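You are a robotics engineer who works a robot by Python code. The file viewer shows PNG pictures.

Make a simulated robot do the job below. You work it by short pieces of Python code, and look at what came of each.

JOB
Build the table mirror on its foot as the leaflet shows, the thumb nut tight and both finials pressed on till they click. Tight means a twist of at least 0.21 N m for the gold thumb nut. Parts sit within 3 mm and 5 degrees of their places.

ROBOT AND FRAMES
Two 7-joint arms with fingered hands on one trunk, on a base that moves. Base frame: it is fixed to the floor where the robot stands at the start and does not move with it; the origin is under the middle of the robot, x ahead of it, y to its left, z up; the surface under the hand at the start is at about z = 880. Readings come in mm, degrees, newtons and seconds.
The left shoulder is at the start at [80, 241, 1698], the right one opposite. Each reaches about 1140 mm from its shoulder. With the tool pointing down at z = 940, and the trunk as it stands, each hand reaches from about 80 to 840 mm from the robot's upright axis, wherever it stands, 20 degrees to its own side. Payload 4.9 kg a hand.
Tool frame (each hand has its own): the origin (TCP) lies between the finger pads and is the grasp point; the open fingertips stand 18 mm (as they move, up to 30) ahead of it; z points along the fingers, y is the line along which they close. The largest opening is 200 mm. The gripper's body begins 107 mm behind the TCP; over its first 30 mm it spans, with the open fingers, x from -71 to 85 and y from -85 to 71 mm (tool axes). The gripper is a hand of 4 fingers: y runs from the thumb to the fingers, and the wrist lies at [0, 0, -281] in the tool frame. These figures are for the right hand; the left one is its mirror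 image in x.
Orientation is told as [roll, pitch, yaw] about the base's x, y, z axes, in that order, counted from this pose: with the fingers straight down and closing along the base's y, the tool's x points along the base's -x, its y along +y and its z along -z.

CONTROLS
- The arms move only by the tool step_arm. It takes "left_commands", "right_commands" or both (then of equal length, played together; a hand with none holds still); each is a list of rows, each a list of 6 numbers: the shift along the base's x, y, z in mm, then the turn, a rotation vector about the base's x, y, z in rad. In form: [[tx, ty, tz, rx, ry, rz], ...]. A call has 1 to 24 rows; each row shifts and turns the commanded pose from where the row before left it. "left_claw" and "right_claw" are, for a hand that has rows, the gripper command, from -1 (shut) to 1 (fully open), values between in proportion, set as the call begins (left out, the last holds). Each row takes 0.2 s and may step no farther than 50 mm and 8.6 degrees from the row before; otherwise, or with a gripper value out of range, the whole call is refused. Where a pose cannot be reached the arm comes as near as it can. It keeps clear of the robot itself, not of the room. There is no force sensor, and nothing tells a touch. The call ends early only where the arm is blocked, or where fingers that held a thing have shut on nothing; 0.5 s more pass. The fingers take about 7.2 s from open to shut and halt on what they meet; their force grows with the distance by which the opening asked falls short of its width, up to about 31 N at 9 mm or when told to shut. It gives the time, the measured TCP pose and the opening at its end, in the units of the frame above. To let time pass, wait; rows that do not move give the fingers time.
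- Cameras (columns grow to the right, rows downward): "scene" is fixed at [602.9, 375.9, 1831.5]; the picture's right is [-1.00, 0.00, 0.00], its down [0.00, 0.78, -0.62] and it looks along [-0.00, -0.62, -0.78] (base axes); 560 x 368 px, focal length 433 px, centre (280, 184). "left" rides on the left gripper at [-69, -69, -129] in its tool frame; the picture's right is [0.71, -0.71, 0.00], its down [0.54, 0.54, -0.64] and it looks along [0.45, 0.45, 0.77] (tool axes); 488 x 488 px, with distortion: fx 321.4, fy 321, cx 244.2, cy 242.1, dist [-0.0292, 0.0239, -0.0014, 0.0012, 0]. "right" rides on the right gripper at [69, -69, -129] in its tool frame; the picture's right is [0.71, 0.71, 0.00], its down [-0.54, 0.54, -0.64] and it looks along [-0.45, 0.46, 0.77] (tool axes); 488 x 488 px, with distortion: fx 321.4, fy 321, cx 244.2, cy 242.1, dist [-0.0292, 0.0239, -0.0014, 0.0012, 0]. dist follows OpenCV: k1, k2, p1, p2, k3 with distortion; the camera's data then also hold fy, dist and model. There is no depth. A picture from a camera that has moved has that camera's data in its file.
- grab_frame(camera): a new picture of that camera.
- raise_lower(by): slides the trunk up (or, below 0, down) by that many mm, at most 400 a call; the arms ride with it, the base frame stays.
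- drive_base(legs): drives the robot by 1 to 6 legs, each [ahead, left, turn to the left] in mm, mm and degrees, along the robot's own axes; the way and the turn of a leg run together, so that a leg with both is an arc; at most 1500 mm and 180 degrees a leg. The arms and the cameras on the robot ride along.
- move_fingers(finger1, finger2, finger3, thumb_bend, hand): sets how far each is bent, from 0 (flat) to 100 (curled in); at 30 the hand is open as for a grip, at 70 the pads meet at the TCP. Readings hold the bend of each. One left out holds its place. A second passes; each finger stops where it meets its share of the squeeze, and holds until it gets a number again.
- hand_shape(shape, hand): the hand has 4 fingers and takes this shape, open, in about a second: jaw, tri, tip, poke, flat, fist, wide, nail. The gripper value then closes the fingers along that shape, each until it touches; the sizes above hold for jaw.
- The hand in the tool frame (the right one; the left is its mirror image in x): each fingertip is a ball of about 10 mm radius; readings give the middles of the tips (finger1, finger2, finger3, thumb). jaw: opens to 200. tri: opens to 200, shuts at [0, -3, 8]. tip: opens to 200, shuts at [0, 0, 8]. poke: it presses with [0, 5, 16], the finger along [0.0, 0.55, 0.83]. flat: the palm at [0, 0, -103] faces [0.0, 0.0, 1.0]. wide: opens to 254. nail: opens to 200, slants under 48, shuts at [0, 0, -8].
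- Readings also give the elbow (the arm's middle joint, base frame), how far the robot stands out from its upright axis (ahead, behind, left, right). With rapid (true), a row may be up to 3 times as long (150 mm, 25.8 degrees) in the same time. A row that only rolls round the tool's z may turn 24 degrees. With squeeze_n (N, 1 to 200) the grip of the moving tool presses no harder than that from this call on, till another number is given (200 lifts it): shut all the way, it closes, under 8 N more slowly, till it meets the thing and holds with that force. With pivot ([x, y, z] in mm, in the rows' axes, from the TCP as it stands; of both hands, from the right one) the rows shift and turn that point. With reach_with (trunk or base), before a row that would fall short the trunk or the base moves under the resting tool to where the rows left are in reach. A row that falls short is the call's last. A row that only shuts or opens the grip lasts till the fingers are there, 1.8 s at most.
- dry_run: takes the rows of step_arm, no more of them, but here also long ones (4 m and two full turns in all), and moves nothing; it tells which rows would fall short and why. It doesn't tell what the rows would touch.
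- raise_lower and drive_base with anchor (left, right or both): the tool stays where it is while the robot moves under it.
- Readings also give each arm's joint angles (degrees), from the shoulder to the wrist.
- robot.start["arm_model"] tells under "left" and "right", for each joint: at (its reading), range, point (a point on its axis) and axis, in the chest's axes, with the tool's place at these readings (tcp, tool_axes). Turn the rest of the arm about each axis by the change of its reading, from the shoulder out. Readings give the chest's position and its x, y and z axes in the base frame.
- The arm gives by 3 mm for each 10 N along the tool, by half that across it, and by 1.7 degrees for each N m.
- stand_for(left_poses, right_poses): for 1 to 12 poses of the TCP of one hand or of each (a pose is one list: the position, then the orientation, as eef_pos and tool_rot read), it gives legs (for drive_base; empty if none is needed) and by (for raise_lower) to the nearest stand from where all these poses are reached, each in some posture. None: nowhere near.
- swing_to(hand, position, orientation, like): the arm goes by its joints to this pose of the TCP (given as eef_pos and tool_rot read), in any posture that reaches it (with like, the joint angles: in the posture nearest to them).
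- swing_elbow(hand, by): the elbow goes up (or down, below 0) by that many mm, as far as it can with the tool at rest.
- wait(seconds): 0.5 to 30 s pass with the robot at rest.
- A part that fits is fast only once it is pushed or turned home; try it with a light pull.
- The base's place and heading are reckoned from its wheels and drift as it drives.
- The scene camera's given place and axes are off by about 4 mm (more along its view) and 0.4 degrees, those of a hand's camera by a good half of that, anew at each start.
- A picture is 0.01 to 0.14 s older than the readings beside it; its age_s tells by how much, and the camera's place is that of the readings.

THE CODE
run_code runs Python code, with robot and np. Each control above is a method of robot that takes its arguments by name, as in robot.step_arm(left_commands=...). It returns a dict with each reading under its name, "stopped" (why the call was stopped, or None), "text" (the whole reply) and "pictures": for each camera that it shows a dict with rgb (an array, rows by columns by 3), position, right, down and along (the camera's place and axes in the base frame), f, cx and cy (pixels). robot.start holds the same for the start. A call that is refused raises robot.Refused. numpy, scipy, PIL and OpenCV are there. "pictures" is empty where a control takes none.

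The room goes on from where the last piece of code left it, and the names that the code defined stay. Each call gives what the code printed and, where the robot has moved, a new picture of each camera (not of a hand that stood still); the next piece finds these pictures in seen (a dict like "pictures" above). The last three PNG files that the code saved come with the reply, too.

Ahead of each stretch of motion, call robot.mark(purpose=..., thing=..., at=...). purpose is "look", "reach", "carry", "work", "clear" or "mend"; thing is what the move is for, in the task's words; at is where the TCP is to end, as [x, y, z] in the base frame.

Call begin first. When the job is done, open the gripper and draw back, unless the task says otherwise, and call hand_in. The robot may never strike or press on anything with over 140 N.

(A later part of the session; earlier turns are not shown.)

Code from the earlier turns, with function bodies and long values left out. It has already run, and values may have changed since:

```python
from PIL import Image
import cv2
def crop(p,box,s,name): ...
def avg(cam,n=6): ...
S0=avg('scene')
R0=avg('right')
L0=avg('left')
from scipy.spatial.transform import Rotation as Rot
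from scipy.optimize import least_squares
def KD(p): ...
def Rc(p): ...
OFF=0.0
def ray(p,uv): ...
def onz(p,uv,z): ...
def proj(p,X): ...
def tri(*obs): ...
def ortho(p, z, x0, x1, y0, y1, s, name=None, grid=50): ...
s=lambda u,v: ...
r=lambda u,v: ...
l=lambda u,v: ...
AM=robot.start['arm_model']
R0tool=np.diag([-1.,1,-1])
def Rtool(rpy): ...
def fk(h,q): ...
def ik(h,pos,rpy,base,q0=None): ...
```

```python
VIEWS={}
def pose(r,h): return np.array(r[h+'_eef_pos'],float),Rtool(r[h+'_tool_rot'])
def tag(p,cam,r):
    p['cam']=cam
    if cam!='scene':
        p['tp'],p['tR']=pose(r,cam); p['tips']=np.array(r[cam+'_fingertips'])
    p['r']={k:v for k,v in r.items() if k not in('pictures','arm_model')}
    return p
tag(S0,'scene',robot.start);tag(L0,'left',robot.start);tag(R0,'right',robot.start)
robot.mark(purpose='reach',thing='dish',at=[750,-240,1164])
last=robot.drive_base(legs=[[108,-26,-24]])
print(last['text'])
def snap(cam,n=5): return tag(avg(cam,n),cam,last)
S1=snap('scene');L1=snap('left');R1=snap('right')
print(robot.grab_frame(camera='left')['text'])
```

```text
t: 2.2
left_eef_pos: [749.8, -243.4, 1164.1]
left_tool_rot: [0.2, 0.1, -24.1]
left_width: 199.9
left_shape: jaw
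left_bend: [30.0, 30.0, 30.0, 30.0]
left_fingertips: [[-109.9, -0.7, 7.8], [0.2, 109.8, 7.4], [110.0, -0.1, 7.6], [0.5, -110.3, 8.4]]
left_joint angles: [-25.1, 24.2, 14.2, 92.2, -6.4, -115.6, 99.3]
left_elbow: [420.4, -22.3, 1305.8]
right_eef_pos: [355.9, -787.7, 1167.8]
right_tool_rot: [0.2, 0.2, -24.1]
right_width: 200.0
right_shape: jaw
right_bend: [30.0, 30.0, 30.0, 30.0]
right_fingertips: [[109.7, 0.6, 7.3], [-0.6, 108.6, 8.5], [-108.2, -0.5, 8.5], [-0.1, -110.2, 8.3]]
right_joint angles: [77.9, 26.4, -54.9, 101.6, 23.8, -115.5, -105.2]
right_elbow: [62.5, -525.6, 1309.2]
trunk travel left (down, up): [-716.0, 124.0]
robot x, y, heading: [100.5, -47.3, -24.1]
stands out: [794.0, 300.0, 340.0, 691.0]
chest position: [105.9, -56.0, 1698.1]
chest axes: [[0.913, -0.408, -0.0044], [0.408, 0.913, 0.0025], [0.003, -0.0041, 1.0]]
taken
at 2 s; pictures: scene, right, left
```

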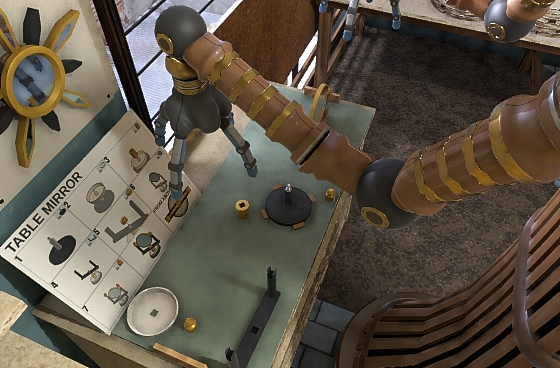

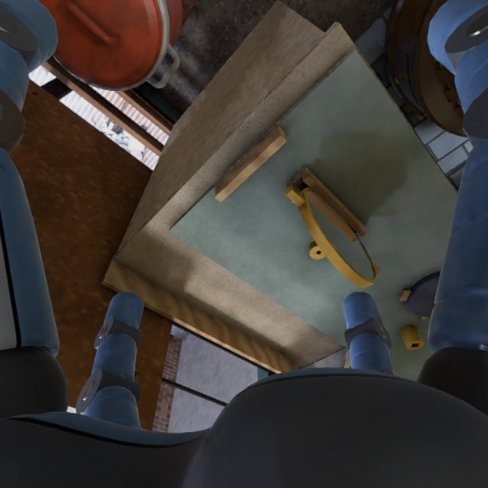

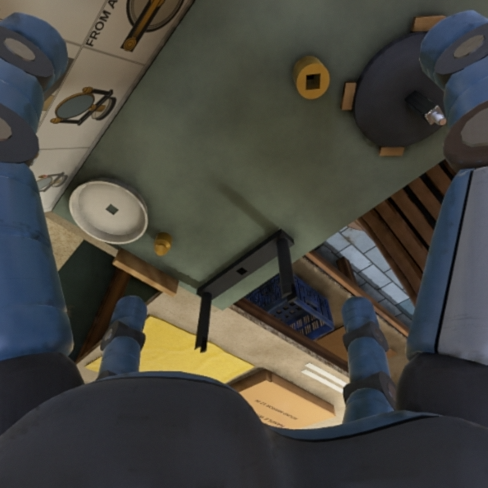

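```python
def zoom(p,box,s,name=None,gamma=1.0,pts=None,lines=None,tick=10):
    x0,y0,x1,y1=box
    a=p['rgb'].astype(np.float32)/255
    a=(np.clip(a,0,1)**gamma*255).astype(np.uint8)
    im=np.array(Image.fromarray(a).crop(box).resize((int((x1-x0)*s),int((y1-y0)*s)),Image.BICUBIC))
    for x in range(int(np.ceil(x0/tick)*tick),x1,tick):
        cv2.line(im,(int((x-x0)*s),0),(int((x-x0)*s),6),(255,255,0),1); 
        if tick*s>35 or x%(2*tick)==0: cv2.putText(im,str(x),(int((x-x0)*s)-10,18),0,0.38,(255,255,0),1)
    for y in range(int(np.ceil(y0/tick)*tick),y1,tick):
        cv2.line(im,(0,int((y-y0)*s)),(6,int((y-y0)*s)),(255,255,0),1); cv2.putText(im,str(y),(8,int((y-y0)*s)+4),0,0.38,(255,255,0),1)
    if pts is not None:
        for u,v in np.atleast_2d(pts): cv2.circle(im,(int(round(((u-x0)*s-.5)*16)),int(round(((v-y0)*s-.5)*16))),24,(255,0,0),-1,cv2.LINE_AA,4)
    if lines is not None:
        for L in lines:
            q=np.round(((np.array(L)-[x0,y0])*s-.5)*16).astype(np.int32); cv2.polylines(im,[q],False,(0,255,255),1,cv2.LINE_AA,4)
    if name: Image.fromarray(im).save(name)
    return im
zoom(L1,(280,5,460,165),7,'a.png',0.7)
zoom(L1,(55,165,310,365),5,'b.png',0.7)
zoom(S1,(115,170,345,368),6,'c.png',0.7);
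```

```text
at 2 s; pictures: a.png, b.png, c.png
```

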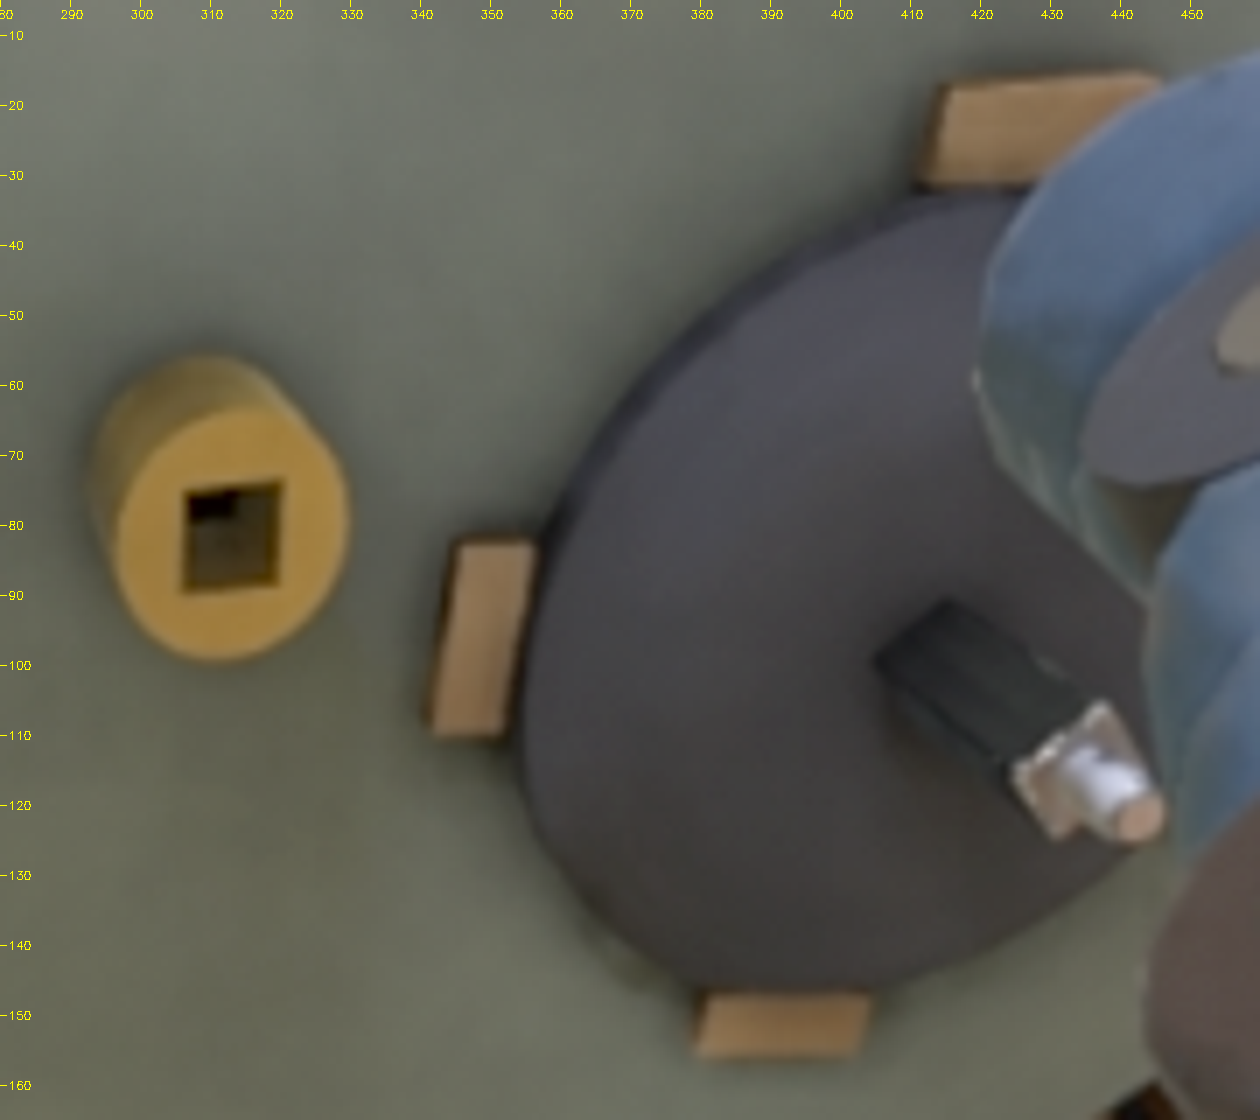

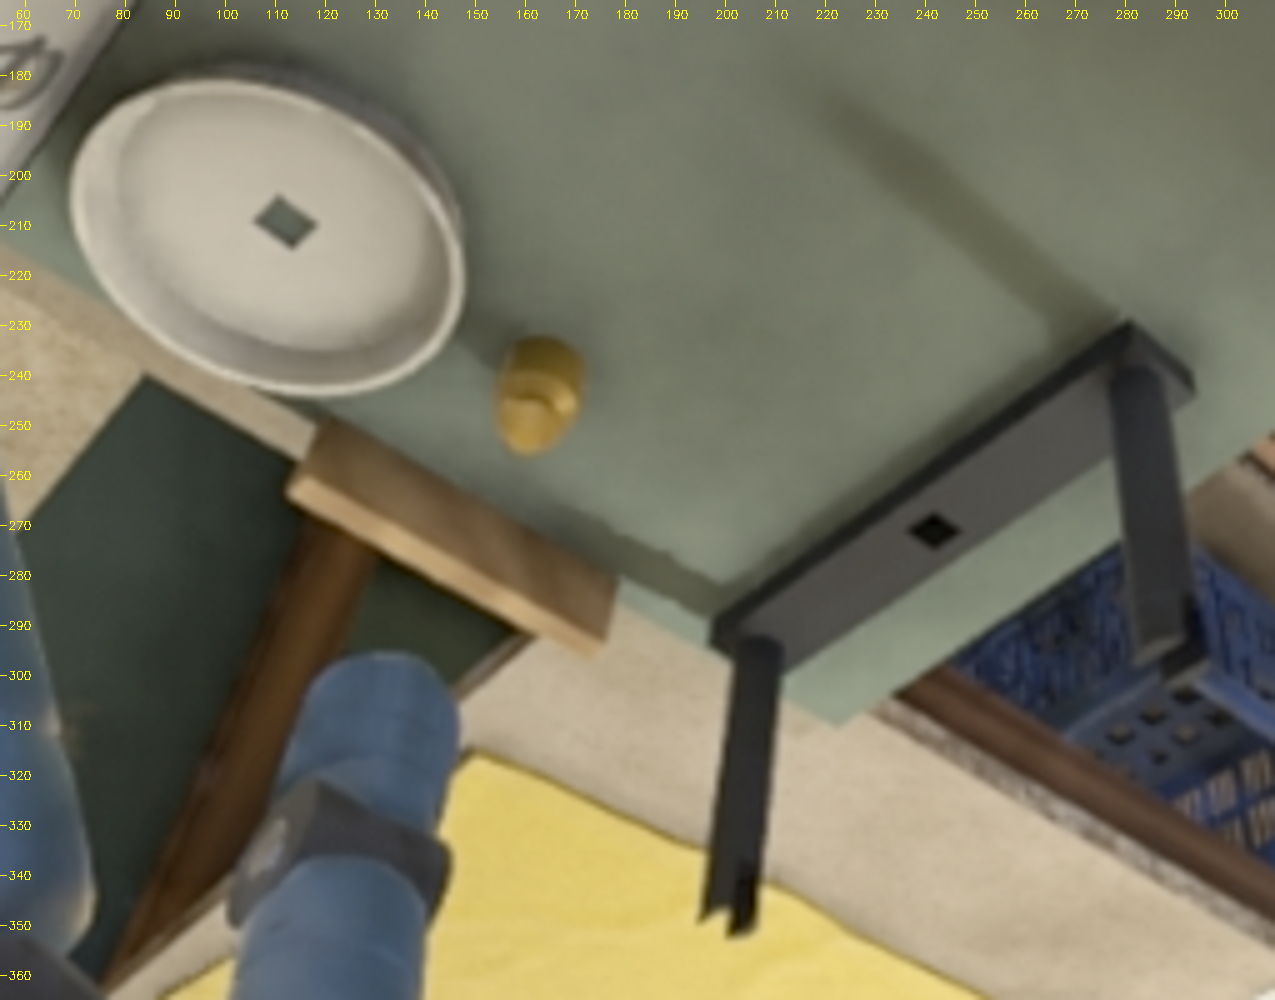

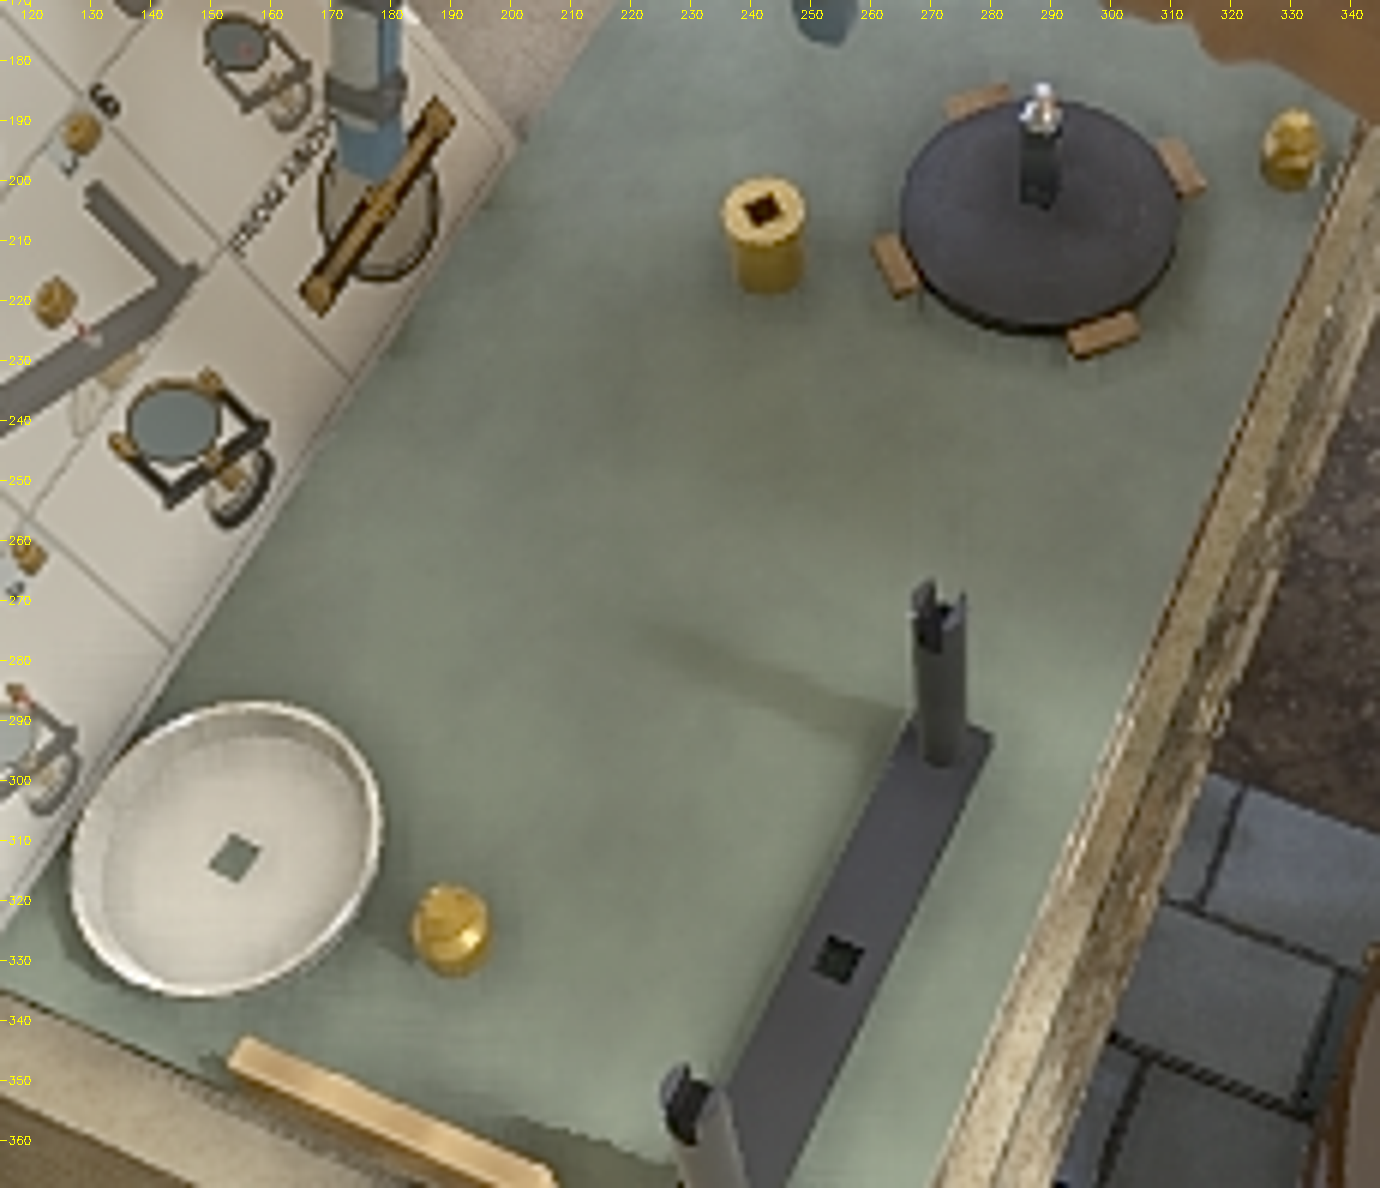

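```python
zoom(R1,(270,155,440,360),6,'a.png',0.7)
zoom(R0,(280,150,430,300),8,'b.png',0.7)
zoom(S0,(265,70,385,150),10,'c.png',0.7);
```

```text
at 2 s; pictures: a.png, b.png, c.png
```

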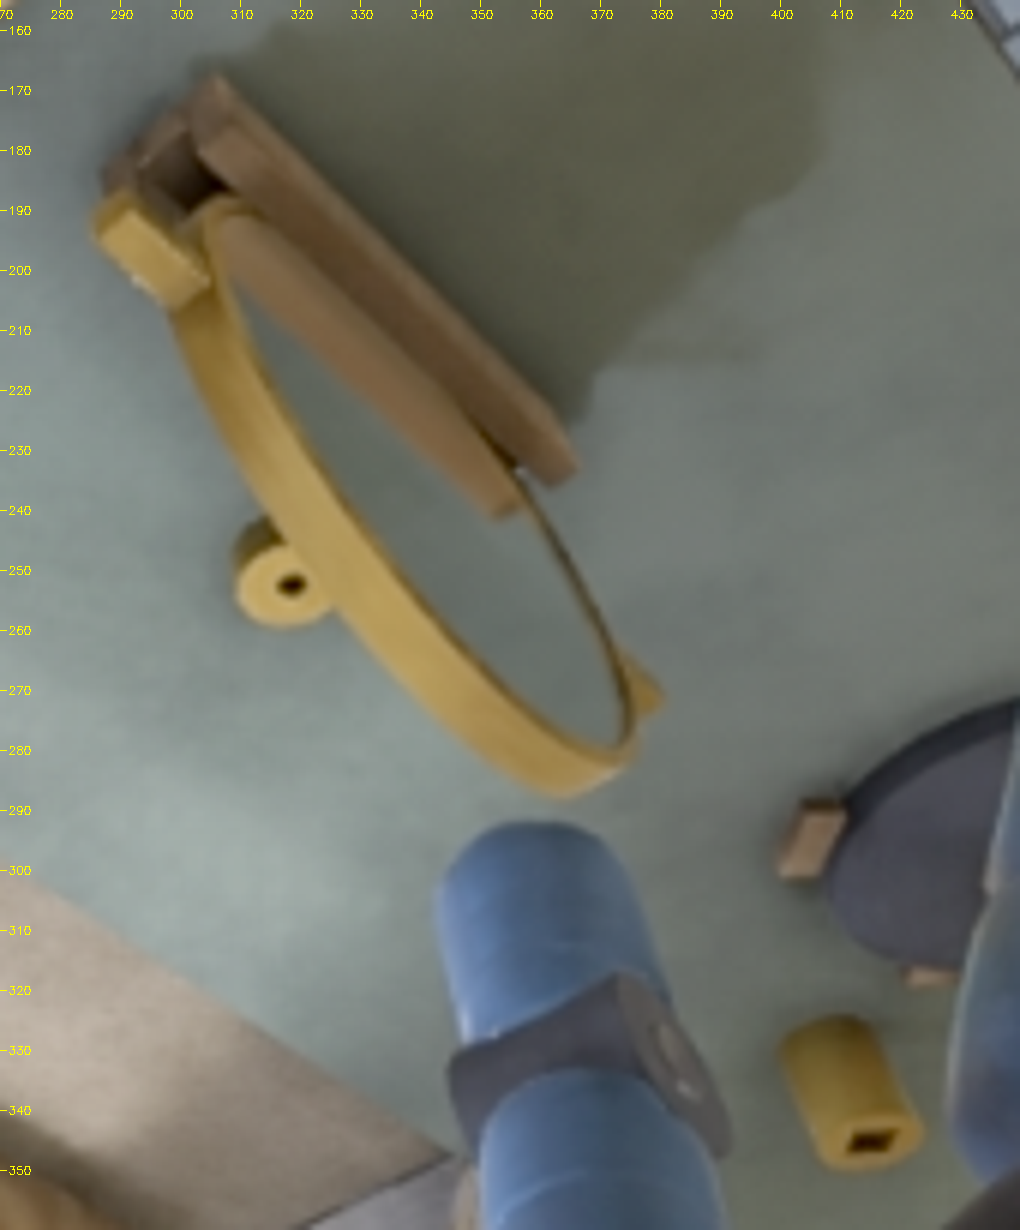

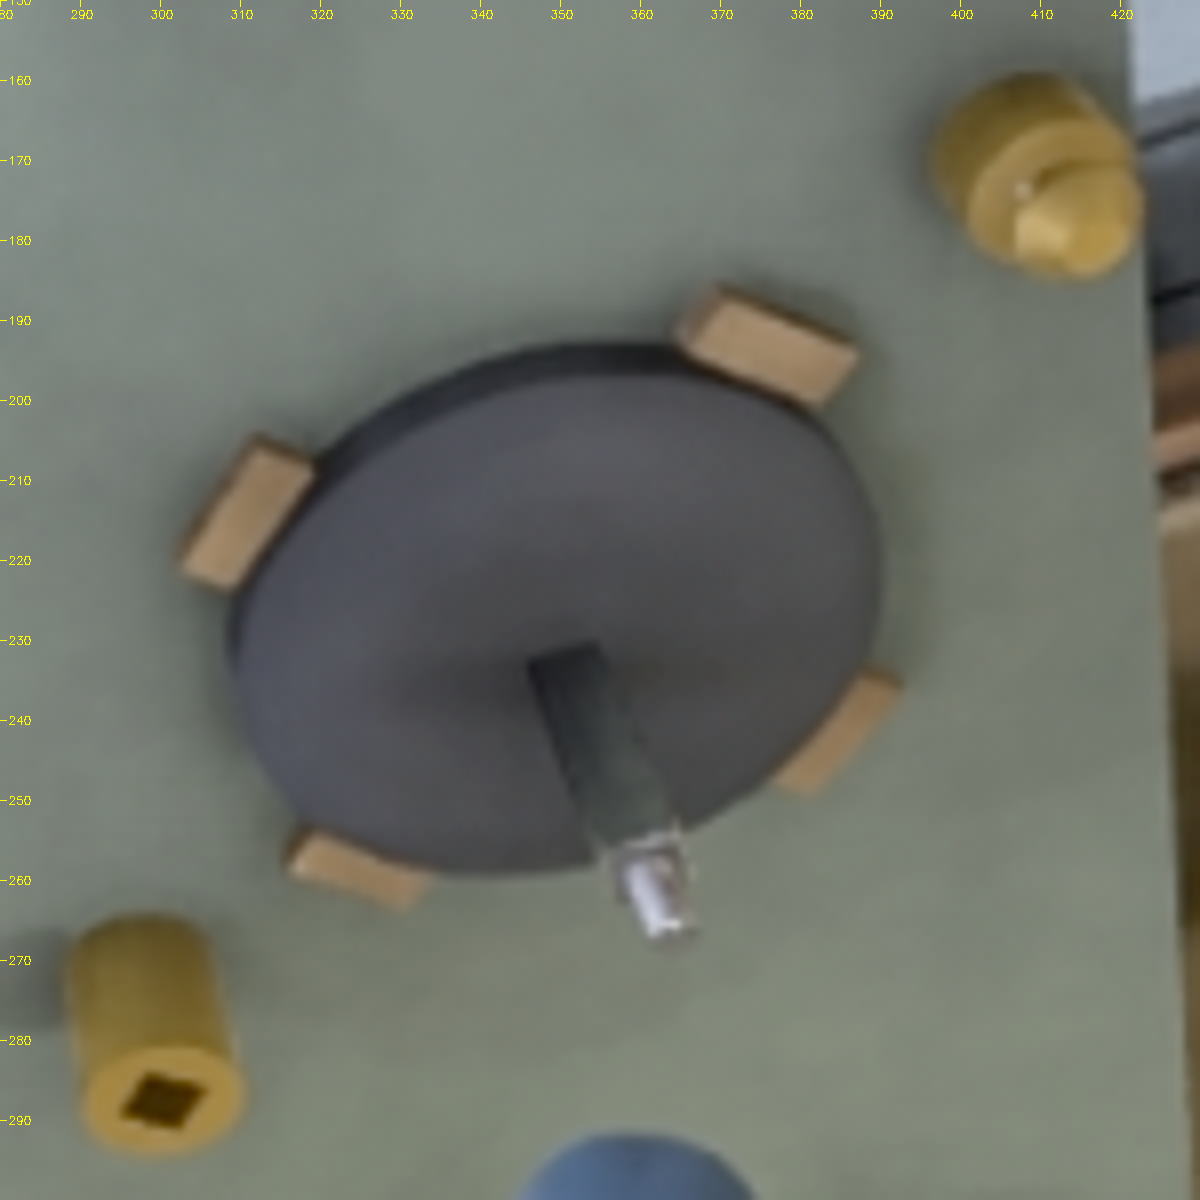

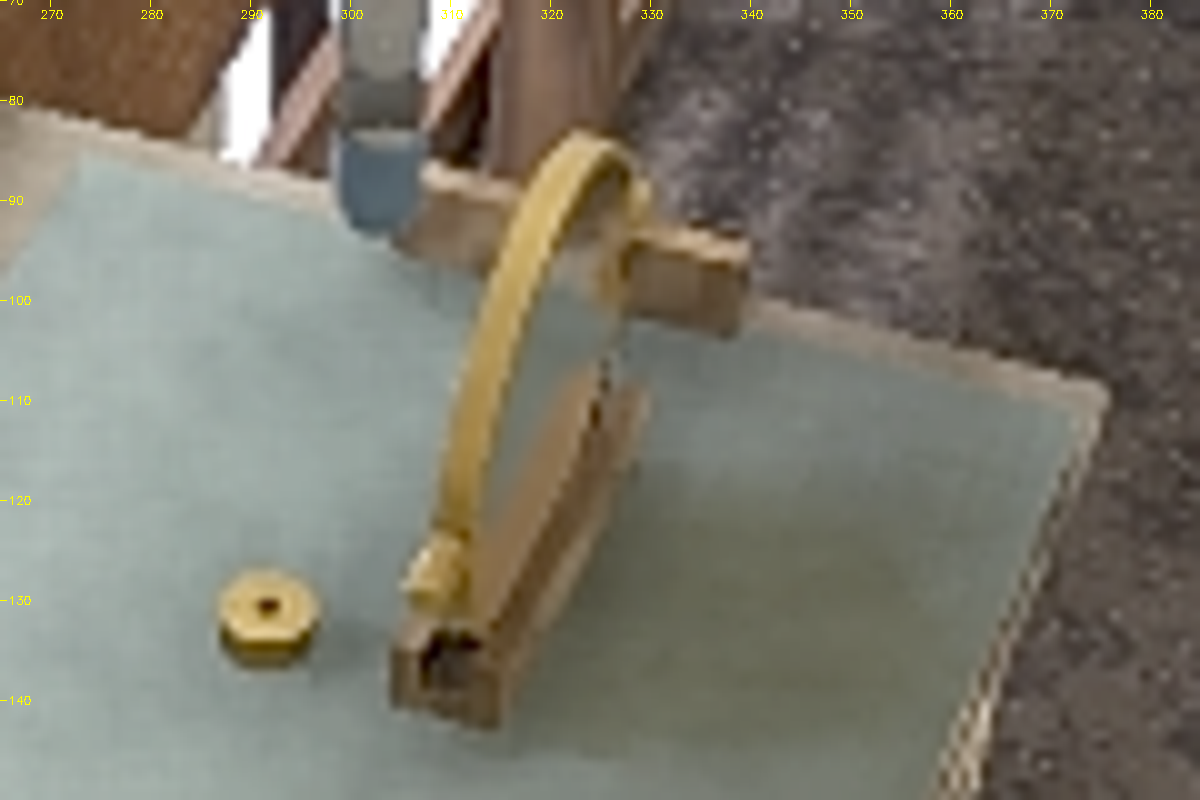

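```python
V={'S0':S0,'S1':S1,'L0':L0,'L1':L1,'R0':R0,'R1':R1}
OBS={}
def ob(v,o,s,**k):
    for n,(a,b) in k.items(): OBS[(v,n)]=(o[0]+a/s,o[1]+b/s)
ob('L1',(280,5),7,sleeve=(233,537),stud=(1138,818),cpx=(482,640),cpy=(783,1025),cmy_c=(946,86))
ob('L1',(55,165),5,dish=(285,223),yoke=(934,531),yc1=(1131,337),yc2=(1196,393),yc3=(709,640),bd1=(287,493),bd2=(595,658))
ob('S1',(115,170),6,sleeve=(763,209),stud=(1043,91),cpx=(895,264),cpy=(1103,331),cmx=(1181,166),cmy=(977,100),dish=(234,858),yoke=(839,959),yc2=(994,738),bd1=(228,1059))
ob('R0',(280,150),8,sleeve=(164,1101),stud=(668,932),cmx=(773,352),cmy=(248,518),cmy_c=(181,567))
ob('R0',(190,0),4,nut=(146,348))
ob('R0',(270,280),7,dish=(263,601),yoke=(935,411))
ob('R1',(270,155),6,sleeve=(872,1141),nut=(291,585),cmy=(812,846),cmy_c=(781,880))
ob('S0',(265,70),10,nut=(268,605))
ob('L0',(180,0),5,yoke=(569,342),yc1=(1054,57),yc3=(117,450))
def corrected(p,c,drift=None,noise=None):
    q=dict(p);R=Rc(p);pos=np.array(p['position'],float)
    pos=pos+R@c[:3];R=R@Rot.from_rotvec(np.radians(c[3:6])).as_matrix()
    if noise is not None and p['cam']!='scene':
        N=Rot.from_rotvec(np.radians(noise[3:])).as_matrix();pos=p['tp']+noise[:3]+N@(pos-p['tp']);R=N@R
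        q['tp']=p['tp']+noise[:3];q['tR']=N@p['tR']
    if drift is not None:
        D=Rot.from_euler('z',drift[2],degrees=True).as_matrix();pos=D@pos+[drift[0],drift[1],0];R=D@R
    q['position']=pos;q['right'],q['down'],q['along']=R.T;return q
CAL={k:np.zeros(6) for k in('scene','left','right')}
def BA(extra=None,verbose=True):
    global PT,CV,DR
    names=sorted({n for v,n in OBS if sum(1 for vv,nn in OBS if nn==n)>1})
    hv=[v for v in V if V[v]['cam']!='scene' and any(vv==v for vv,n in OBS)]
    X0=[tri(*[(V[v],uv) for (v,nn),uv in OBS.items() if nn==n])[0] for n in names]
    def unpack(x):
        cal=dict(zip(('scene','left','right'),x[:18].reshape(3,6)));dr=x[18:21]
        nz=dict(zip(hv,x[21:21+6*len(hv)].reshape(-1,6)));pts=dict(zip(names,x[21+6*len(hv):].reshape(-1,3)))
        cv={v:corrected(p,cal[p['cam']],dr if (p['cam']=='scene' or v in('L0','R0')) else None,nz.get(v)) for v,p in V.items() if v in hv or p['cam']=='scene'}
        return cal,dr,nz,pts,cv
    byv={v:[n for (vv,n) in OBS if vv==v and n in names] for v in V}
    def f(x):
        cal,dr,nz,pts,cv=unpack(x);res=[]
        for v,ns in byv.items():
            if ns: res.append(((proj(cv[v],[pts[n] for n in ns])-[OBS[(v,n)] for n in ns])/0.35).ravel())
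        res+= [cal['scene']/[3,3,6,.3,.3,.3],cal['left']/[1.6,1.6,2.5,.17,.17,.17],cal['right']/[1.6,1.6,2.5,.17,.17,.17],dr/[3,3,.4]]
        res+=[n/[.3,.3,.3,.07,.07,.07] for n in nz.values()]
        if extra: res.append(np.array(extra(pts,cal)))
        return np.concatenate(res)
    s_=least_squares(f,np.r_[np.zeros(21+6*len(hv)),np.ravel(X0)],loss='soft_l1',f_scale=2)
    cal,DR,nz,PT,CV=unpack(s_.x);CAL.update(cal)
    sd=np.sqrt(np.diag(np.linalg.pinv(s_.jac.T@s_.jac)))
    if verbose:
        print('cost',s_.cost);[print(k,c,'+-',sd[6*i:6*i+6]) for i,(k,c) in enumerate(cal.items())];print('drift',DR)
        for v in hv: print(v,nz[v])
        for i,n in enumerate(names): print(n,PT[n],sd[21+6*len(hv)+3*i:][:3].round(1),{v:round(float(np.linalg.norm(proj(CV[v],PT[n])[0]-uv)),1) for (v,nn),uv in OBS.items() if nn==n})
def ex(p,cal):
    z=[p[k][2] for k in('cpx','cpy','cmx','cmy','cmy_c')];c=np.mean([p[k] for k in('cpx','cpy','cmx','cmy')],0)
    return list((np.array(z)-np.mean(z))/0.2)+list((c-p['stud'])[:2]/1.0)
BA(ex)
for k in('L0','L1','R0','R1'):
    p=V[k];print(k,p['tR'].T@(p['position']-p['tp']),(p['tR'].T@Rc(p)).T.ravel()*100)
```

```text
cost 19.931309890396204
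scene [ 1.65  0.6  -3.25  0.19  0.61  0.12] +- [2.81 2.6  3.78 0.14 0.15 0.17]
left [ 0.02 -1.8  -0.89  0.   -0.05 -0.13] +- [1.48 1.57 1.81 0.14 0.15 0.15]
right [ 0.74  0.65 -0.79  0.08  0.04 -0.15] +- [1.48 1.54 2.01 0.13 0.12 0.14]
drift [ 0.78  1.94 -0.1 ]
L0 [ 0.11 -0.15 -0.04 -0.03 -0.03  0.02]
L1 [-0.02  0.13  0.01  0.06 -0.   -0.01]
R0 [-0.08  0.16  0.14  0.06  0.02  0.06]
R1 [ 0.01 -0.15 -0.12 -0.09  0.02 -0.04]
bd1 [856.08  76.06 921.8 ] [2.2 2.9 2.6] {'L1': 0.0, 'S1': 0.0}
cmx [ 502.71 -327.64  896.28] [1.7 1.9 2.2] {'S1': 0.2, 'R0': 0.1}
cmy [ 593.28 -365.77  896.29] [1.7 1.8 2.2] {'S1': 0.3, 'R0': 0.3, 'R1': 0.2}
cmy_c [ 609.95 -365.56  896.29] [1.6 1.8 2.2] {'L1': 0.4, 'R0': 0.6, 'R1': 0.6}
cpx [ 630.95 -276.04  896.25] [1.7 1.9 2.2] {'L1': 0.1, 'S1': 0.6}
cpy [ 540.66 -237.84  896.32] [1.8 2.  2.2] {'L1': 0.1, 'S1': 0.3}
dish [874.56  -8.05 892.37] [2.2 2.7 2.6] {'L1': 0.2, 'S1': 0.2, 'R0': 0.1}
nut [ 550.11 -581.04  902.54] [1.7 1.7 2.4] {'R0': 0.1, 'R1': 0.1, 'S0': 0.1}
sleeve [ 686.69 -280.41  929.44] [1.6 1.9 2.2] {'L1': 0.1, 'S1': 0.1, 'R0': 0.3, 'R1': 0.3}
stud [ 567.12 -302.2   982.06] [1.6 1.8 2. ] {'L1': 0.4, 'S1': 0.1, 'R0': 0.7}
yc1 [619.09 -64.96 899.85] [1.8 2.4 2.5] {'L1': 0.3, 'L0': 0.2}
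yc2 [589.84 -50.88 898.98] [1.9 2.4 2.5] {'L1': 0.0, 'S1': 0.1}
yc3 [703.66 125.14 897.15] [2.2 2.9 2.9] {'L1': 0.2, 'L0': 0.1}
yoke [647.93  36.09 901.73] [2.  2.6 2.5] {'L1': 0.3, 'S1': 0.5, 'R0': 0.5, 'L0': 0.3}
L0 [ -69.27  -68.64 -131.26] [ 70.64 -70.78  -0.14  54.22  54.24 -64.17  45.5   45.25  76.7 ]
L1 [ -69.32  -69.55 -130.06] [ 70.76 -70.66  -0.27  53.97  54.3  -64.33  45.61  45.38  76.56]
R0 [  66.63  -68.62 -129.17] [ 70.82  70.6    0.14 -53.96  54.26 -64.38 -45.53  45.52  76.52]
R1 [  69.09  -69.69 -129.2 ] [ 70.74  70.68   0.05 -54.09  54.17 -64.34 -45.51  45.48  76.55]
at 2 s; pictures: none, as the robot has not moved
```

```python
from scipy.ndimage import map_coordinates,gaussian_filter
def circ(c,r,a0=0,a1=360,n=72):
    a=np.radians(np.linspace(a0,a1,n));return np.array(c)+np.stack([r*np.cos(a),r*np.sin(a),0*a],1)
def rect(c,w,h,yaw):
    R=Rot.from_euler('z',yaw,degrees=True).as_matrix()
    return np.array(c)+np.array([[w,h,0],[-w,h,0],[-w,-h,0],[w,-h,0],[w,h,0]])/2@R.T
def sq(c,w,yaw): return rect(c,w,w,yaw)
def seg(a,b,n=8,m=0.15): return np.array(a)+np.linspace(m,1-m,n)[:,None]*(np.array(b)-np.array(a))
def quad(p,pts,z):
    X=np.array([onz(p,u,z) for u in pts]);d=np.roll(X,-1,0)-X
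    return X.mean(0),np.linalg.norm(d,axis=1),(np.degrees(np.arctan2(d[:,1],d[:,0]))+45)%90-45
def px(o,s,*pts): return np.array(pts,float)/s+o
c=CV['L1']
print('dish hole',quad(c,px((55,165),5,(279,196),(317,225),(293,250),(253,221)),891))
print('sleeve hole',quad(c,px((280,5),7,(186,489),(284,480),(280,586),(181,593)),929.4))
def zon(p,uv,xy):
    o,d=ray(p,uv);t=np.dot(np.array(xy[:2])-o[:2],d[:2])/np.dot(d[:2],d[:2]);return o+t*d
print('shoulder',zon(c,px((280,5),7,(1079,771))[0],PT['stud']))
print('post',quad(c,px((280,5),7,(1100,703),(1013,770),(1058,840),(1145,773)),962))
def edges(p,curve,w=3.0,sign=0,ch=None):
    uv=proj(p,curve);t=np.gradient(uv,axis=0);t/=np.linalg.norm(t,axis=1)[:,None];n=np.stack([t[:,1],-t[:,0]],1)
    s_=np.arange(-w,w+.01,0.1);Q=uv[:,None]+s_[None,:,None]*n[:,None]
    if 'sm' not in p: p['sm']=[gaussian_filter(p['rgb'][...,k].astype(float),0.6) for k in range(3)]
    pr=np.stack([map_coordinates(a,[Q[...,1]-.5,Q[...,0]-.5],order=3,mode='nearest') for a in p['sm']],-1)
    g=np.gradient(pr,axis=1)*10
    if ch is not None: g=g@np.array(ch,float); g=g*sign if sign else abs(g)
    else: g=g.mean(-1)*sign if sign else np.linalg.norm(g,axis=-1)/1.73
    i=g.argmax(1);ok=(i>0)&(i<len(s_)-1)
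    return Q[np.arange(len(i)),i],n,g.max(1)*ok
def fit(model,x0,w=(3,2,1.5),thr=4,prior=None,verbose=True):
    # model(x)-> list of (picture,curve,sign[,channel weights])
    x=np.array(x0,float)
    for ww in w:
        E=[edges(m[0],m[1],ww,*m[2:]) for m in model(x)]
        def f(y):
            r=[(((proj(m[0],m[1])-e[0])*e[1]).sum(1))[e[2]>thr] for m,e in zip(model(y),E)]
            if prior is not None: r.append((y-np.array(x0))/np.array(prior)*0.3)
            return np.concatenate(r)
        s_=least_squares(f,x,loss='cauchy',f_scale=0.4);x=s_.x
    if verbose: print('fit',x,'n',len(s_.fun),'med',np.median(abs(s_.fun)).round(2),'sd',(0.3*np.sqrt(np.diag(np.linalg.pinv(s_.jac.T@s_.jac)))))
    return x
m=lambda x:[(CV[v],circ(x[:3],x[3]),sg) for v,sg in(('L1',1),('S1',1))]
xd=fit(m,[875,-8,906,56],w=(4,3,2))
m=lambda x:[(CV['L1'],circ(x[:3],x[3],30,140,40),-1),(CV['R0'],circ(x[:3],x[3],30,60,15),-1),(CV['R0'],circ(x[:3],x[3],130,170,15),-1),(CV['R0'],circ(x[:3],x[3],225,275,20),1),(CV['S1'],circ(x[:3],x[3],40,100,20),1),(CV['S1'],circ(x[:3],x[3],220,250,10),-1),(CV['S1'],circ(x[:3],x[3],310,350,10),-1)]
xf=fit(m,[567,-302,899,65])
a=zoom(CV['L1'],(55,165,185,300),7,'a.png',0.7,lines=[proj(CV['L1'],circ(xd[:3],xd[3])),proj(CV['L1'],circ([xd[0],xd[1],888],xd[3]-3))])
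a=zoom(CV['R0'],(280,150,430,300),7,'b.png',0.7,lines=[proj(CV['R0'],k) for k in (circ(xf[:3],xf[3]),circ([xf[0],xf[1],888],xf[3]),circ(PT['sleeve'],17),circ([*PT['sleeve'][:2],888],17),sq([567.1,-302.2,962],12.5,-23),sq([567.1,-302.2,xf[2]],12.5,-23))])
ortho(CV['L1'],888,720,1020,-180,150,3,'c.png');
print('leaflet',[onz(CV['S1'],u,888) for u in((110,335),(202,193))])
```

```text
dish hole (array([874.53,  -7.16, 891.  ]), array([13.74, 13.54, 14.32, 13.8 ]), array([-29.11, -25.61, -27.97, -28.07]))
sleeve hole (array([ 686.7 , -280.41,  929.4 ]), array([14.33, 14.72, 14.9 , 14.46]), array([25.84, 27.25, 24.85, 25.03]))
shoulder [ 567.12 -302.2   964.27]
post (array([ 565.52, -301.81,  962.  ]), array([12.97, 14.53, 13.23, 14.26]), array([-22.87, -23.5 , -21.68, -22.46]))
fit [874.36  -7.96 906.11  56.64] n 144 med 0.1 sd [0.08 0.1  0.14 0.06]
fit [ 567.01 -301.5   900.91   61.98] n 118 med 0.1 sd [0.11 0.1  0.13 0.07]
leaflet [array([963.52,  39.24, 888.  ]), array([ 802.98, -351.31,  888.  ])]
at 2 s; pictures: a.png, b.png, c.png
```

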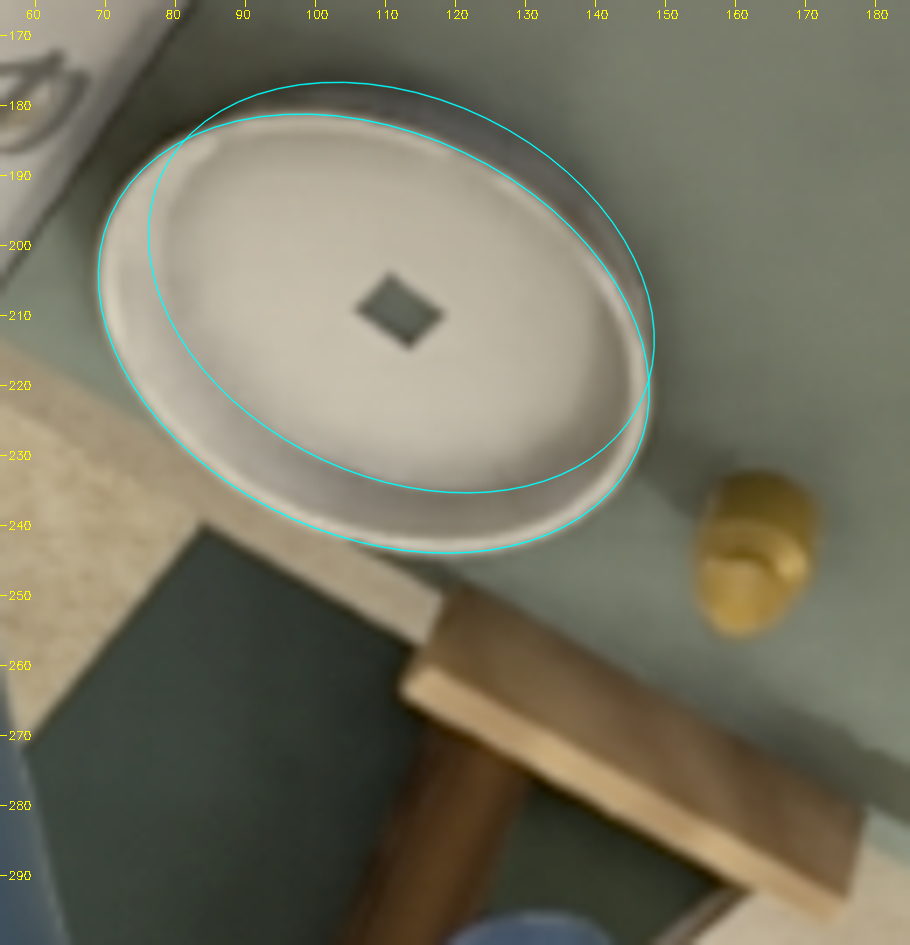

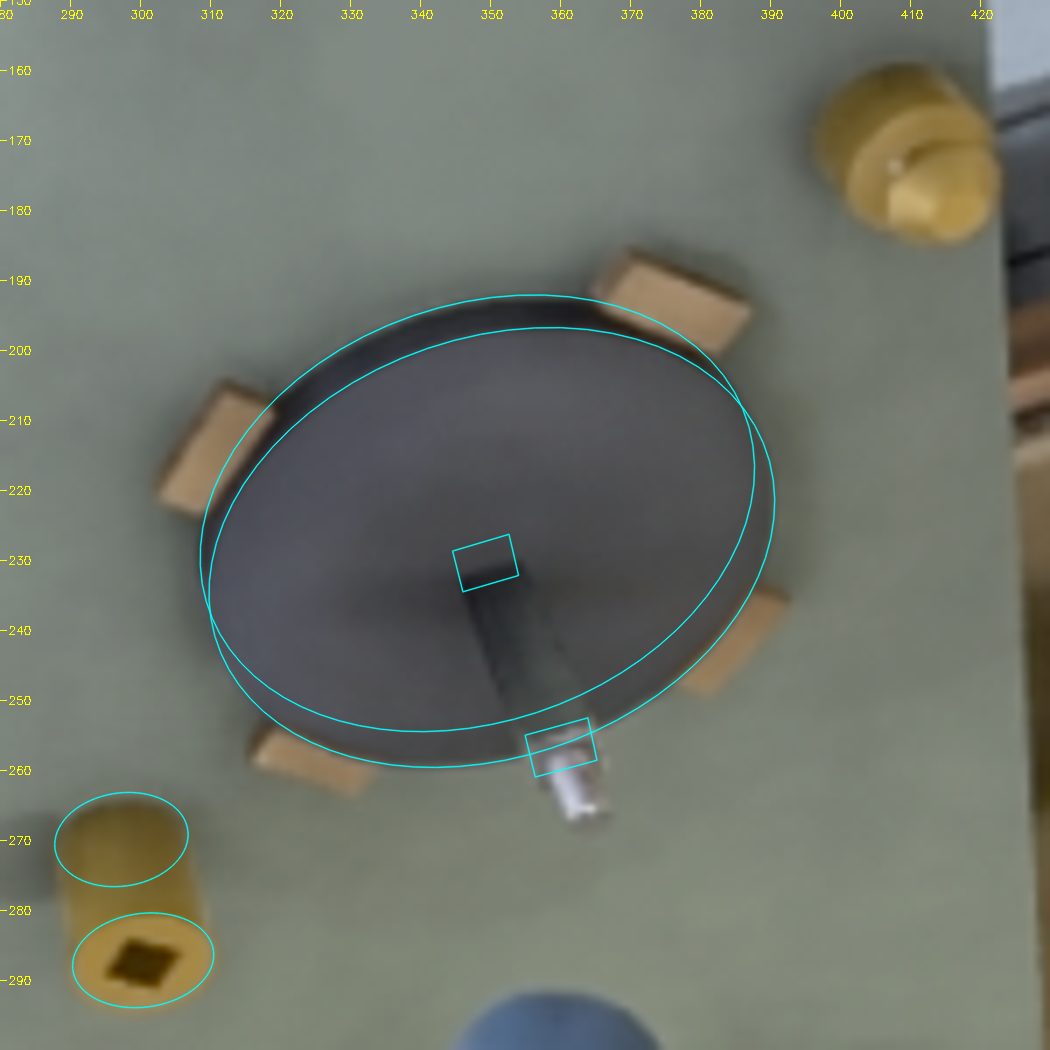

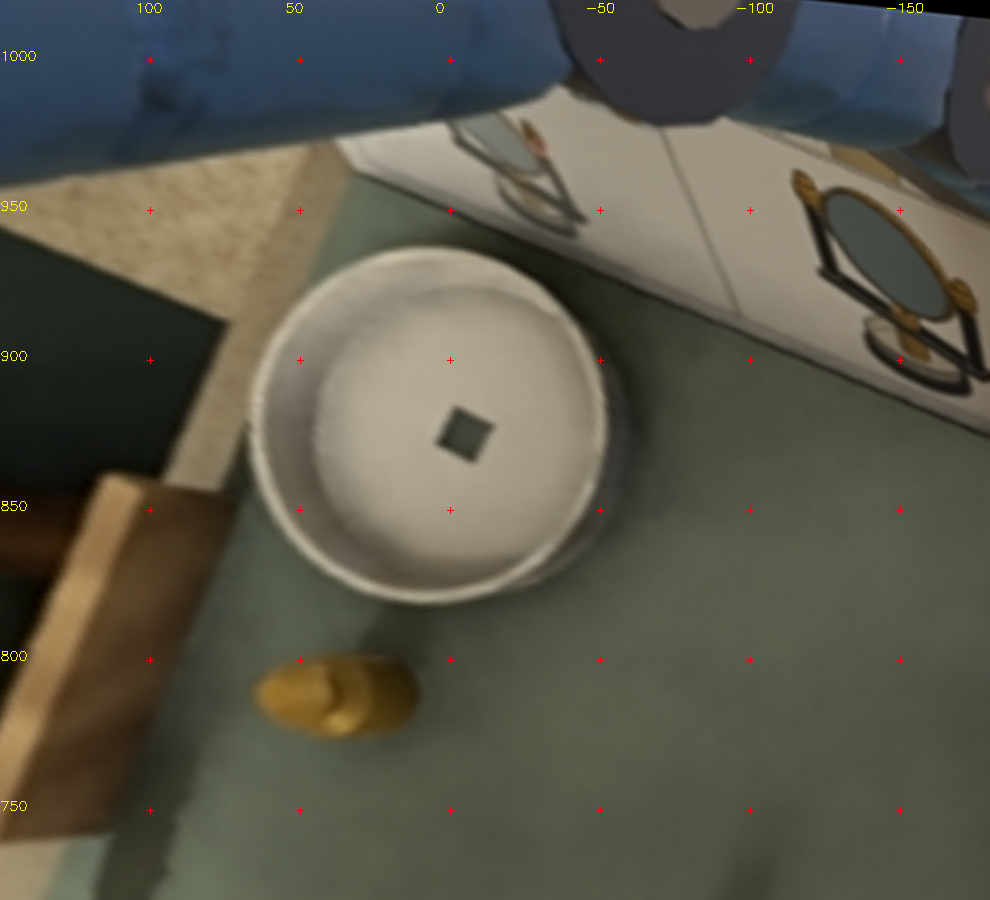

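```python
o,d=ray(CV['S1'],(131,108));tt=np.array([.38,.925,0]);X=o+d*((np.array([803,-351,888])-o)@tt)/(d@tt);print('leaflet top',X)
from scipy.interpolate import PchipInterpolator
CMD={'left':[np.array([749.8,-243.4,1164.2]),np.array([0.2,0.1,-24.1])],'right':[np.array([355.9,-787.7,1167.6]),np.array([0.1,0.2,-24.1])]}
LOG=[]
def rows_for(h,wps,n,ease=True):
    # wps: list of [x,y,z,yaw] or [x,y,z,roll,pitch,yaw]
    W=[np.r_[CMD[h][0],CMD[h][1]]]+[np.array(w if len(w)==6 else [*w[:3],0,0,w[3]],float) for w in wps];W=np.array(W)
    d=np.diff(W,axis=0);L=np.r_[0,np.cumsum(np.maximum(np.sqrt((d[:,:3]**2).sum(1)+((2.5*d[:,3:])**2).sum(1)),1e-3))];L/=L[-1]
    u=np.linspace(0,1,n+1)
    if ease: u=0.5*u+0.5*(3*u*u-2*u**3)
    Q=PchipInterpolator(L,W)(u) if len(W)>2 else W[0]+u[:,None]*d[0]
    rows=[[*map(float,Q[i+1,:3]-Q[i,:3]),*map(float,Rot.from_matrix(Rtool(Q[i+1,3:])@Rtool(Q[i,3:]).T).as_rotvec())] for i in range(n)]
    return rows,Q[-1]
CAMT={'left':(np.array([-69.,-69,-129]),np.array([[.7071,-.7071,0],[.542,.542,-.6423],[.4542,.4542,.7665]]).T),'right':(np.array([69.,-69,-129]),np.array([[.7071,.7071,0],[-.542,.542,-.6423],[-.4542,.4542,.7665]]).T)}
def cam2tcp(p,h):
    R=Rc(p)@CAMT[h][1].T;return p['position']-R@CAMT[h][0],Rot.from_matrix(R@R0tool.T).as_euler('xyz',degrees=True)
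def show(h,r=None):
    r=r or last
    print(h,'t',r['t'],'cmd',CMD[h][0],CMD[h][1],'| read',r[h+'_eef_pos'],r[h+'_tool_rot'],'w',r[h+'_width'])
    if h in r['pictures']: print('   by cam',*cam2tcp(r['pictures'][h],h))
    print('   tips',r[h+'_fingertips'],'bend',r[h+'_bend'],'\n   q',r[h+'_joint angles'],'elbow',r[h+'_elbow'],'chest',r['chest position'])
def go(n,left=None,right=None,lw=None,rw=None,ease=True,dry=False,quiet=False,**kw):
    global last
    a={};end={}
    for h,w in(('left',left),('right',right)):
        if w is not None:
            if len(w)==0: w=[np.r_[CMD[h][0],CMD[h][1]]]
            a[h+'_commands'],end[h]=rows_for(h,w,n,ease)
    if dry: print(robot.dry_run(**a)['text']);return
    if lw is not None:a['left_claw']=lw/100-1
    if rw is not None:a['right_claw']=rw/100-1
    last=robot.step_arm(**a,**kw)
    for h,e in end.items():
        CMD[h]=[e[:3].copy(),e[3:].copy()];LOG.append((h,e.copy(),last))
        if not quiet: show(h)
    if last['stopped']: print('STOPPED',last['stopped']);print(last['text'])
    return last
go(15,left=[[874.4,-8,965,-65.5]],dry=True)
robot.mark(purpose='reach',thing='dish',at=[874.4,-8,911])
go(15,left=[[874.4,-8,965,-65.5]],lw=123)
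print(last['text'])
L2=snap('left');S2=snap('scene')
```

```text
leaflet top [ 942.57 -408.34 1144.72]
every row is in reach
left fingertips at the last pose, as now bent (base frame): [[919.0, -106.0, 958.0], [973.0, 39.0, 958.0], [827.0, 94.0, 958.0], [773.0, -52.0, 959.0]]
left t 6.3 cmd [874.4  -8.  965. ] [  0.    0.  -65.5] | read [871.6, -6.0, 965.9] [-0.2, 0.1, -65.6] w 122.2
   tips [[-72.0, 0.1, 7.9], [-0.2, 71.2, 7.7], [71.3, 0.0, 7.5], [0.1, -71.6, 8.0]] bend [46.0, 46.0, 46.0, 46.0] 
   q [1.7, 22.0, 13.8, 67.4, -5.0, -88.8, 34.1] elbow [462.3, 69.9, 1297.3] chest [104.9, -53.2, 1698.1]
t: 6.3
left_eef_pos: [871.6, -6.0, 965.9]
left_tool_rot: [-0.2, 0.1, -65.6]
left_width: 122.2
left_shape: jaw
left_bend: [46.0, 46.0, 46.0, 46.0]
left_fingertips: [[-72.0, 0.1, 7.9], [-0.2, 71.2, 7.7], [71.3, 0.0, 7.5], [0.1, -71.6, 8.0]]
left_joint angles: [1.7, 22.0, 13.8, 67.4, -5.0, -88.8, 34.1]
left_elbow: [462.3, 69.9, 1297.3]
right_eef_pos: [356.3, -787.2, 1167.2]
right_tool_rot: [0.1, 0.1, -24.1]
right_width: 200.0
right_shape: jaw
right_bend: [30.0, 30.0, 30.0, 30.0]
right_fingertips: [[109.7, 0.6, 7.3], [-0.6, 108.6, 8.5], [-108.2, -0.5, 8.5], [-0.1, -110.2, 8.3]]
right_joint angles: [78.0, 26.4, -54.9, 101.6, 23.8, -115.4, -105.3]
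right_elbow: [62.5, -525.6, 1309.2]
left joints allow a turn about the tool's z of: [220.0, -150.0]
trunk travel left (down, up): [-716.0, 124.0]
robot x, y, heading: [100.5, -47.2, -24.1]
stands out: [776.0, 300.0, 443.0, 690.0]
chest position: [104.9, -53.2, 1698.1]
chest axes: [[0.9131, -0.4078, -0.0037], [0.4078, 0.9131, 0.001], [0.0029, -0.0024, 1.0]]
at 6 s; pictures: scene, left
```

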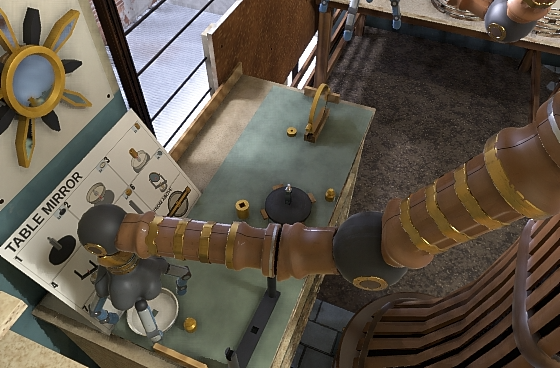

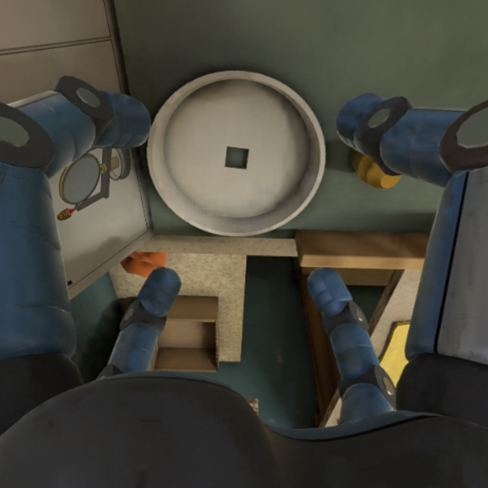

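```python
for k,p in (('L0',L0),('L1',L1),('L2',L2),('R0',R0),('R1',R1)): print(k,*cam2tcp(p,p['cam']),p['tp'],p['r'][p['cam']+'_tool_rot'])
R2=snap('right');print('R2',*cam2tcp(R2,'right'))
def fkread(r,h):
    x,R,_=fk(h,r[h+'_joint angles']);C=np.array(r['chest axes']).T
    return C@x+r['chest position'],Rot.from_matrix(C@R@R0tool.T).as_euler('xyz',degrees=True)
for k,p in (('L0',L0),('L1',L1),('L2',L2),('R0',R0),('R1',R1),('R2',R2)): print('fk',k,*fkread(p['r'],p['cam']))
g=lambda p:cv2.cvtColor(p['rgb'],cv2.COLOR_RGB2GRAY).astype(np.float32)
print('shift R1->R2',cv2.phaseCorrelate(g(R1)[20:280,80:420].copy(),g(R2)[20:280,80:420].copy()))
C=lambda p:corrected(p,CAL[p['cam']],DR if p['cam']=='scene' else None)
c2=C(L2)
xd=fit(lambda x:[(c2,circ(x[:3],56.6),1)],[*onz(c2,(237,160),906)[:2],906],w=(8,5,3,2))
def sqm(p,c,w,yaw,sg=0,which=range(4),ch=None,n=10):
    Q=sq(c,w,yaw);return [(p,seg(Q[i],Q[i+1],n),sg,ch) for i in which]
xh=fit(lambda x:sqm(c2,[x[0],x[1],xd[2]-13.6],x[2],x[3],-1),[*onz(c2,(237.5,158),xd[2]-13.6)[:2],14.2,-27.5])
print('leaflet',onz(c2,(152,228),890),onz(c2,(112,5),890),'board',onz(c2,(295,231),890),onz(c2,(299,256),922),onz(c2,(301,267),922))
zoom(c2,(130,55,420,290),4,'a.png',0.8,lines=[proj(c2,circ(xd,56.6)),proj(c2,sq([xh[0],xh[1],xd[2]-13.6],xh[2],xh[3]))],pts=proj(c2,L2['tips']@L2['tR'].T+cam2tcp(L2,'left')[0]));
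zoom(c2,(215,135,260,180),16,'b.png',0.8);
zoom(c2,(40,130,150,240),8,'c.png',0.7);
```

```text
L0 [ 671.44   87.59 1166.48] [0.11 0.13 0.06] [ 671.3   87.5 1164.3] [0.2, 0.1, 0.0]
L1 [ 749.54 -243.96 1165.29] [  0.15   0.27 -24.14] [ 749.8 -243.4 1164.1] [0.2, 0.1, -24.1]
L2 [873.1   -4.63 967.53] [ -0.12   0.15 -65.57] [871.6  -6.  965.9] [-0.2, 0.1, -65.6]
R0 [ 536.18 -569.36 1167.55] [ 0.02  0.06 -0.01] [ 533.6 -569.9 1167.2] [0.0, 0.2, -0.1]
R1 [ 355.73 -788.26 1168.14] [  0.24   0.12 -24.08] [ 355.9 -787.7 1167.8] [0.2, 0.2, -24.1]
R2 [ 355.6  -786.37 1168.41] [  0.13   0.04 -24.09]
fk L0 [ 667.97   89.83 1166.5 ] [ 0.   -0.11 -0.02]
fk L1 [ 747.19 -241.12 1166.95] [  0.03   0.04 -24.11]
fk L2 [870.23  -3.03 967.93] [ -0.09  -0.16 -65.54]
fk R0 [ 530.34 -566.57 1170.82] [-0.05 -0.09 -0.05]
fk R1 [ 353.72 -784.54 1170.37] [  0.06   0.03 -24.15]
fk R2 [ 352.47 -783.38 1171.59] [ -0.05  -0.11 -24.14]
shift R1->R2 ((-0.3344319506190345, -0.4270152620725298), 0.9576918613763503)
fit [876.56  -9.85 907.41] n 72 med 0.09 sd [0.04 0.04 0.09]
fit [876.48 -10.08  14.79 -27.64] n 40 med 0.08 sd [0.05 0.05 0.07 0.63]
leaflet [963.42  23.78 890.  ] [ 906.9  -110.68  890.  ] board [855.96  67.38 890.  ] [856.43  65.39 922.  ] [857.81  76.94 922.  ]
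at 6 s; pictures: a.png, b.png, c.png
```

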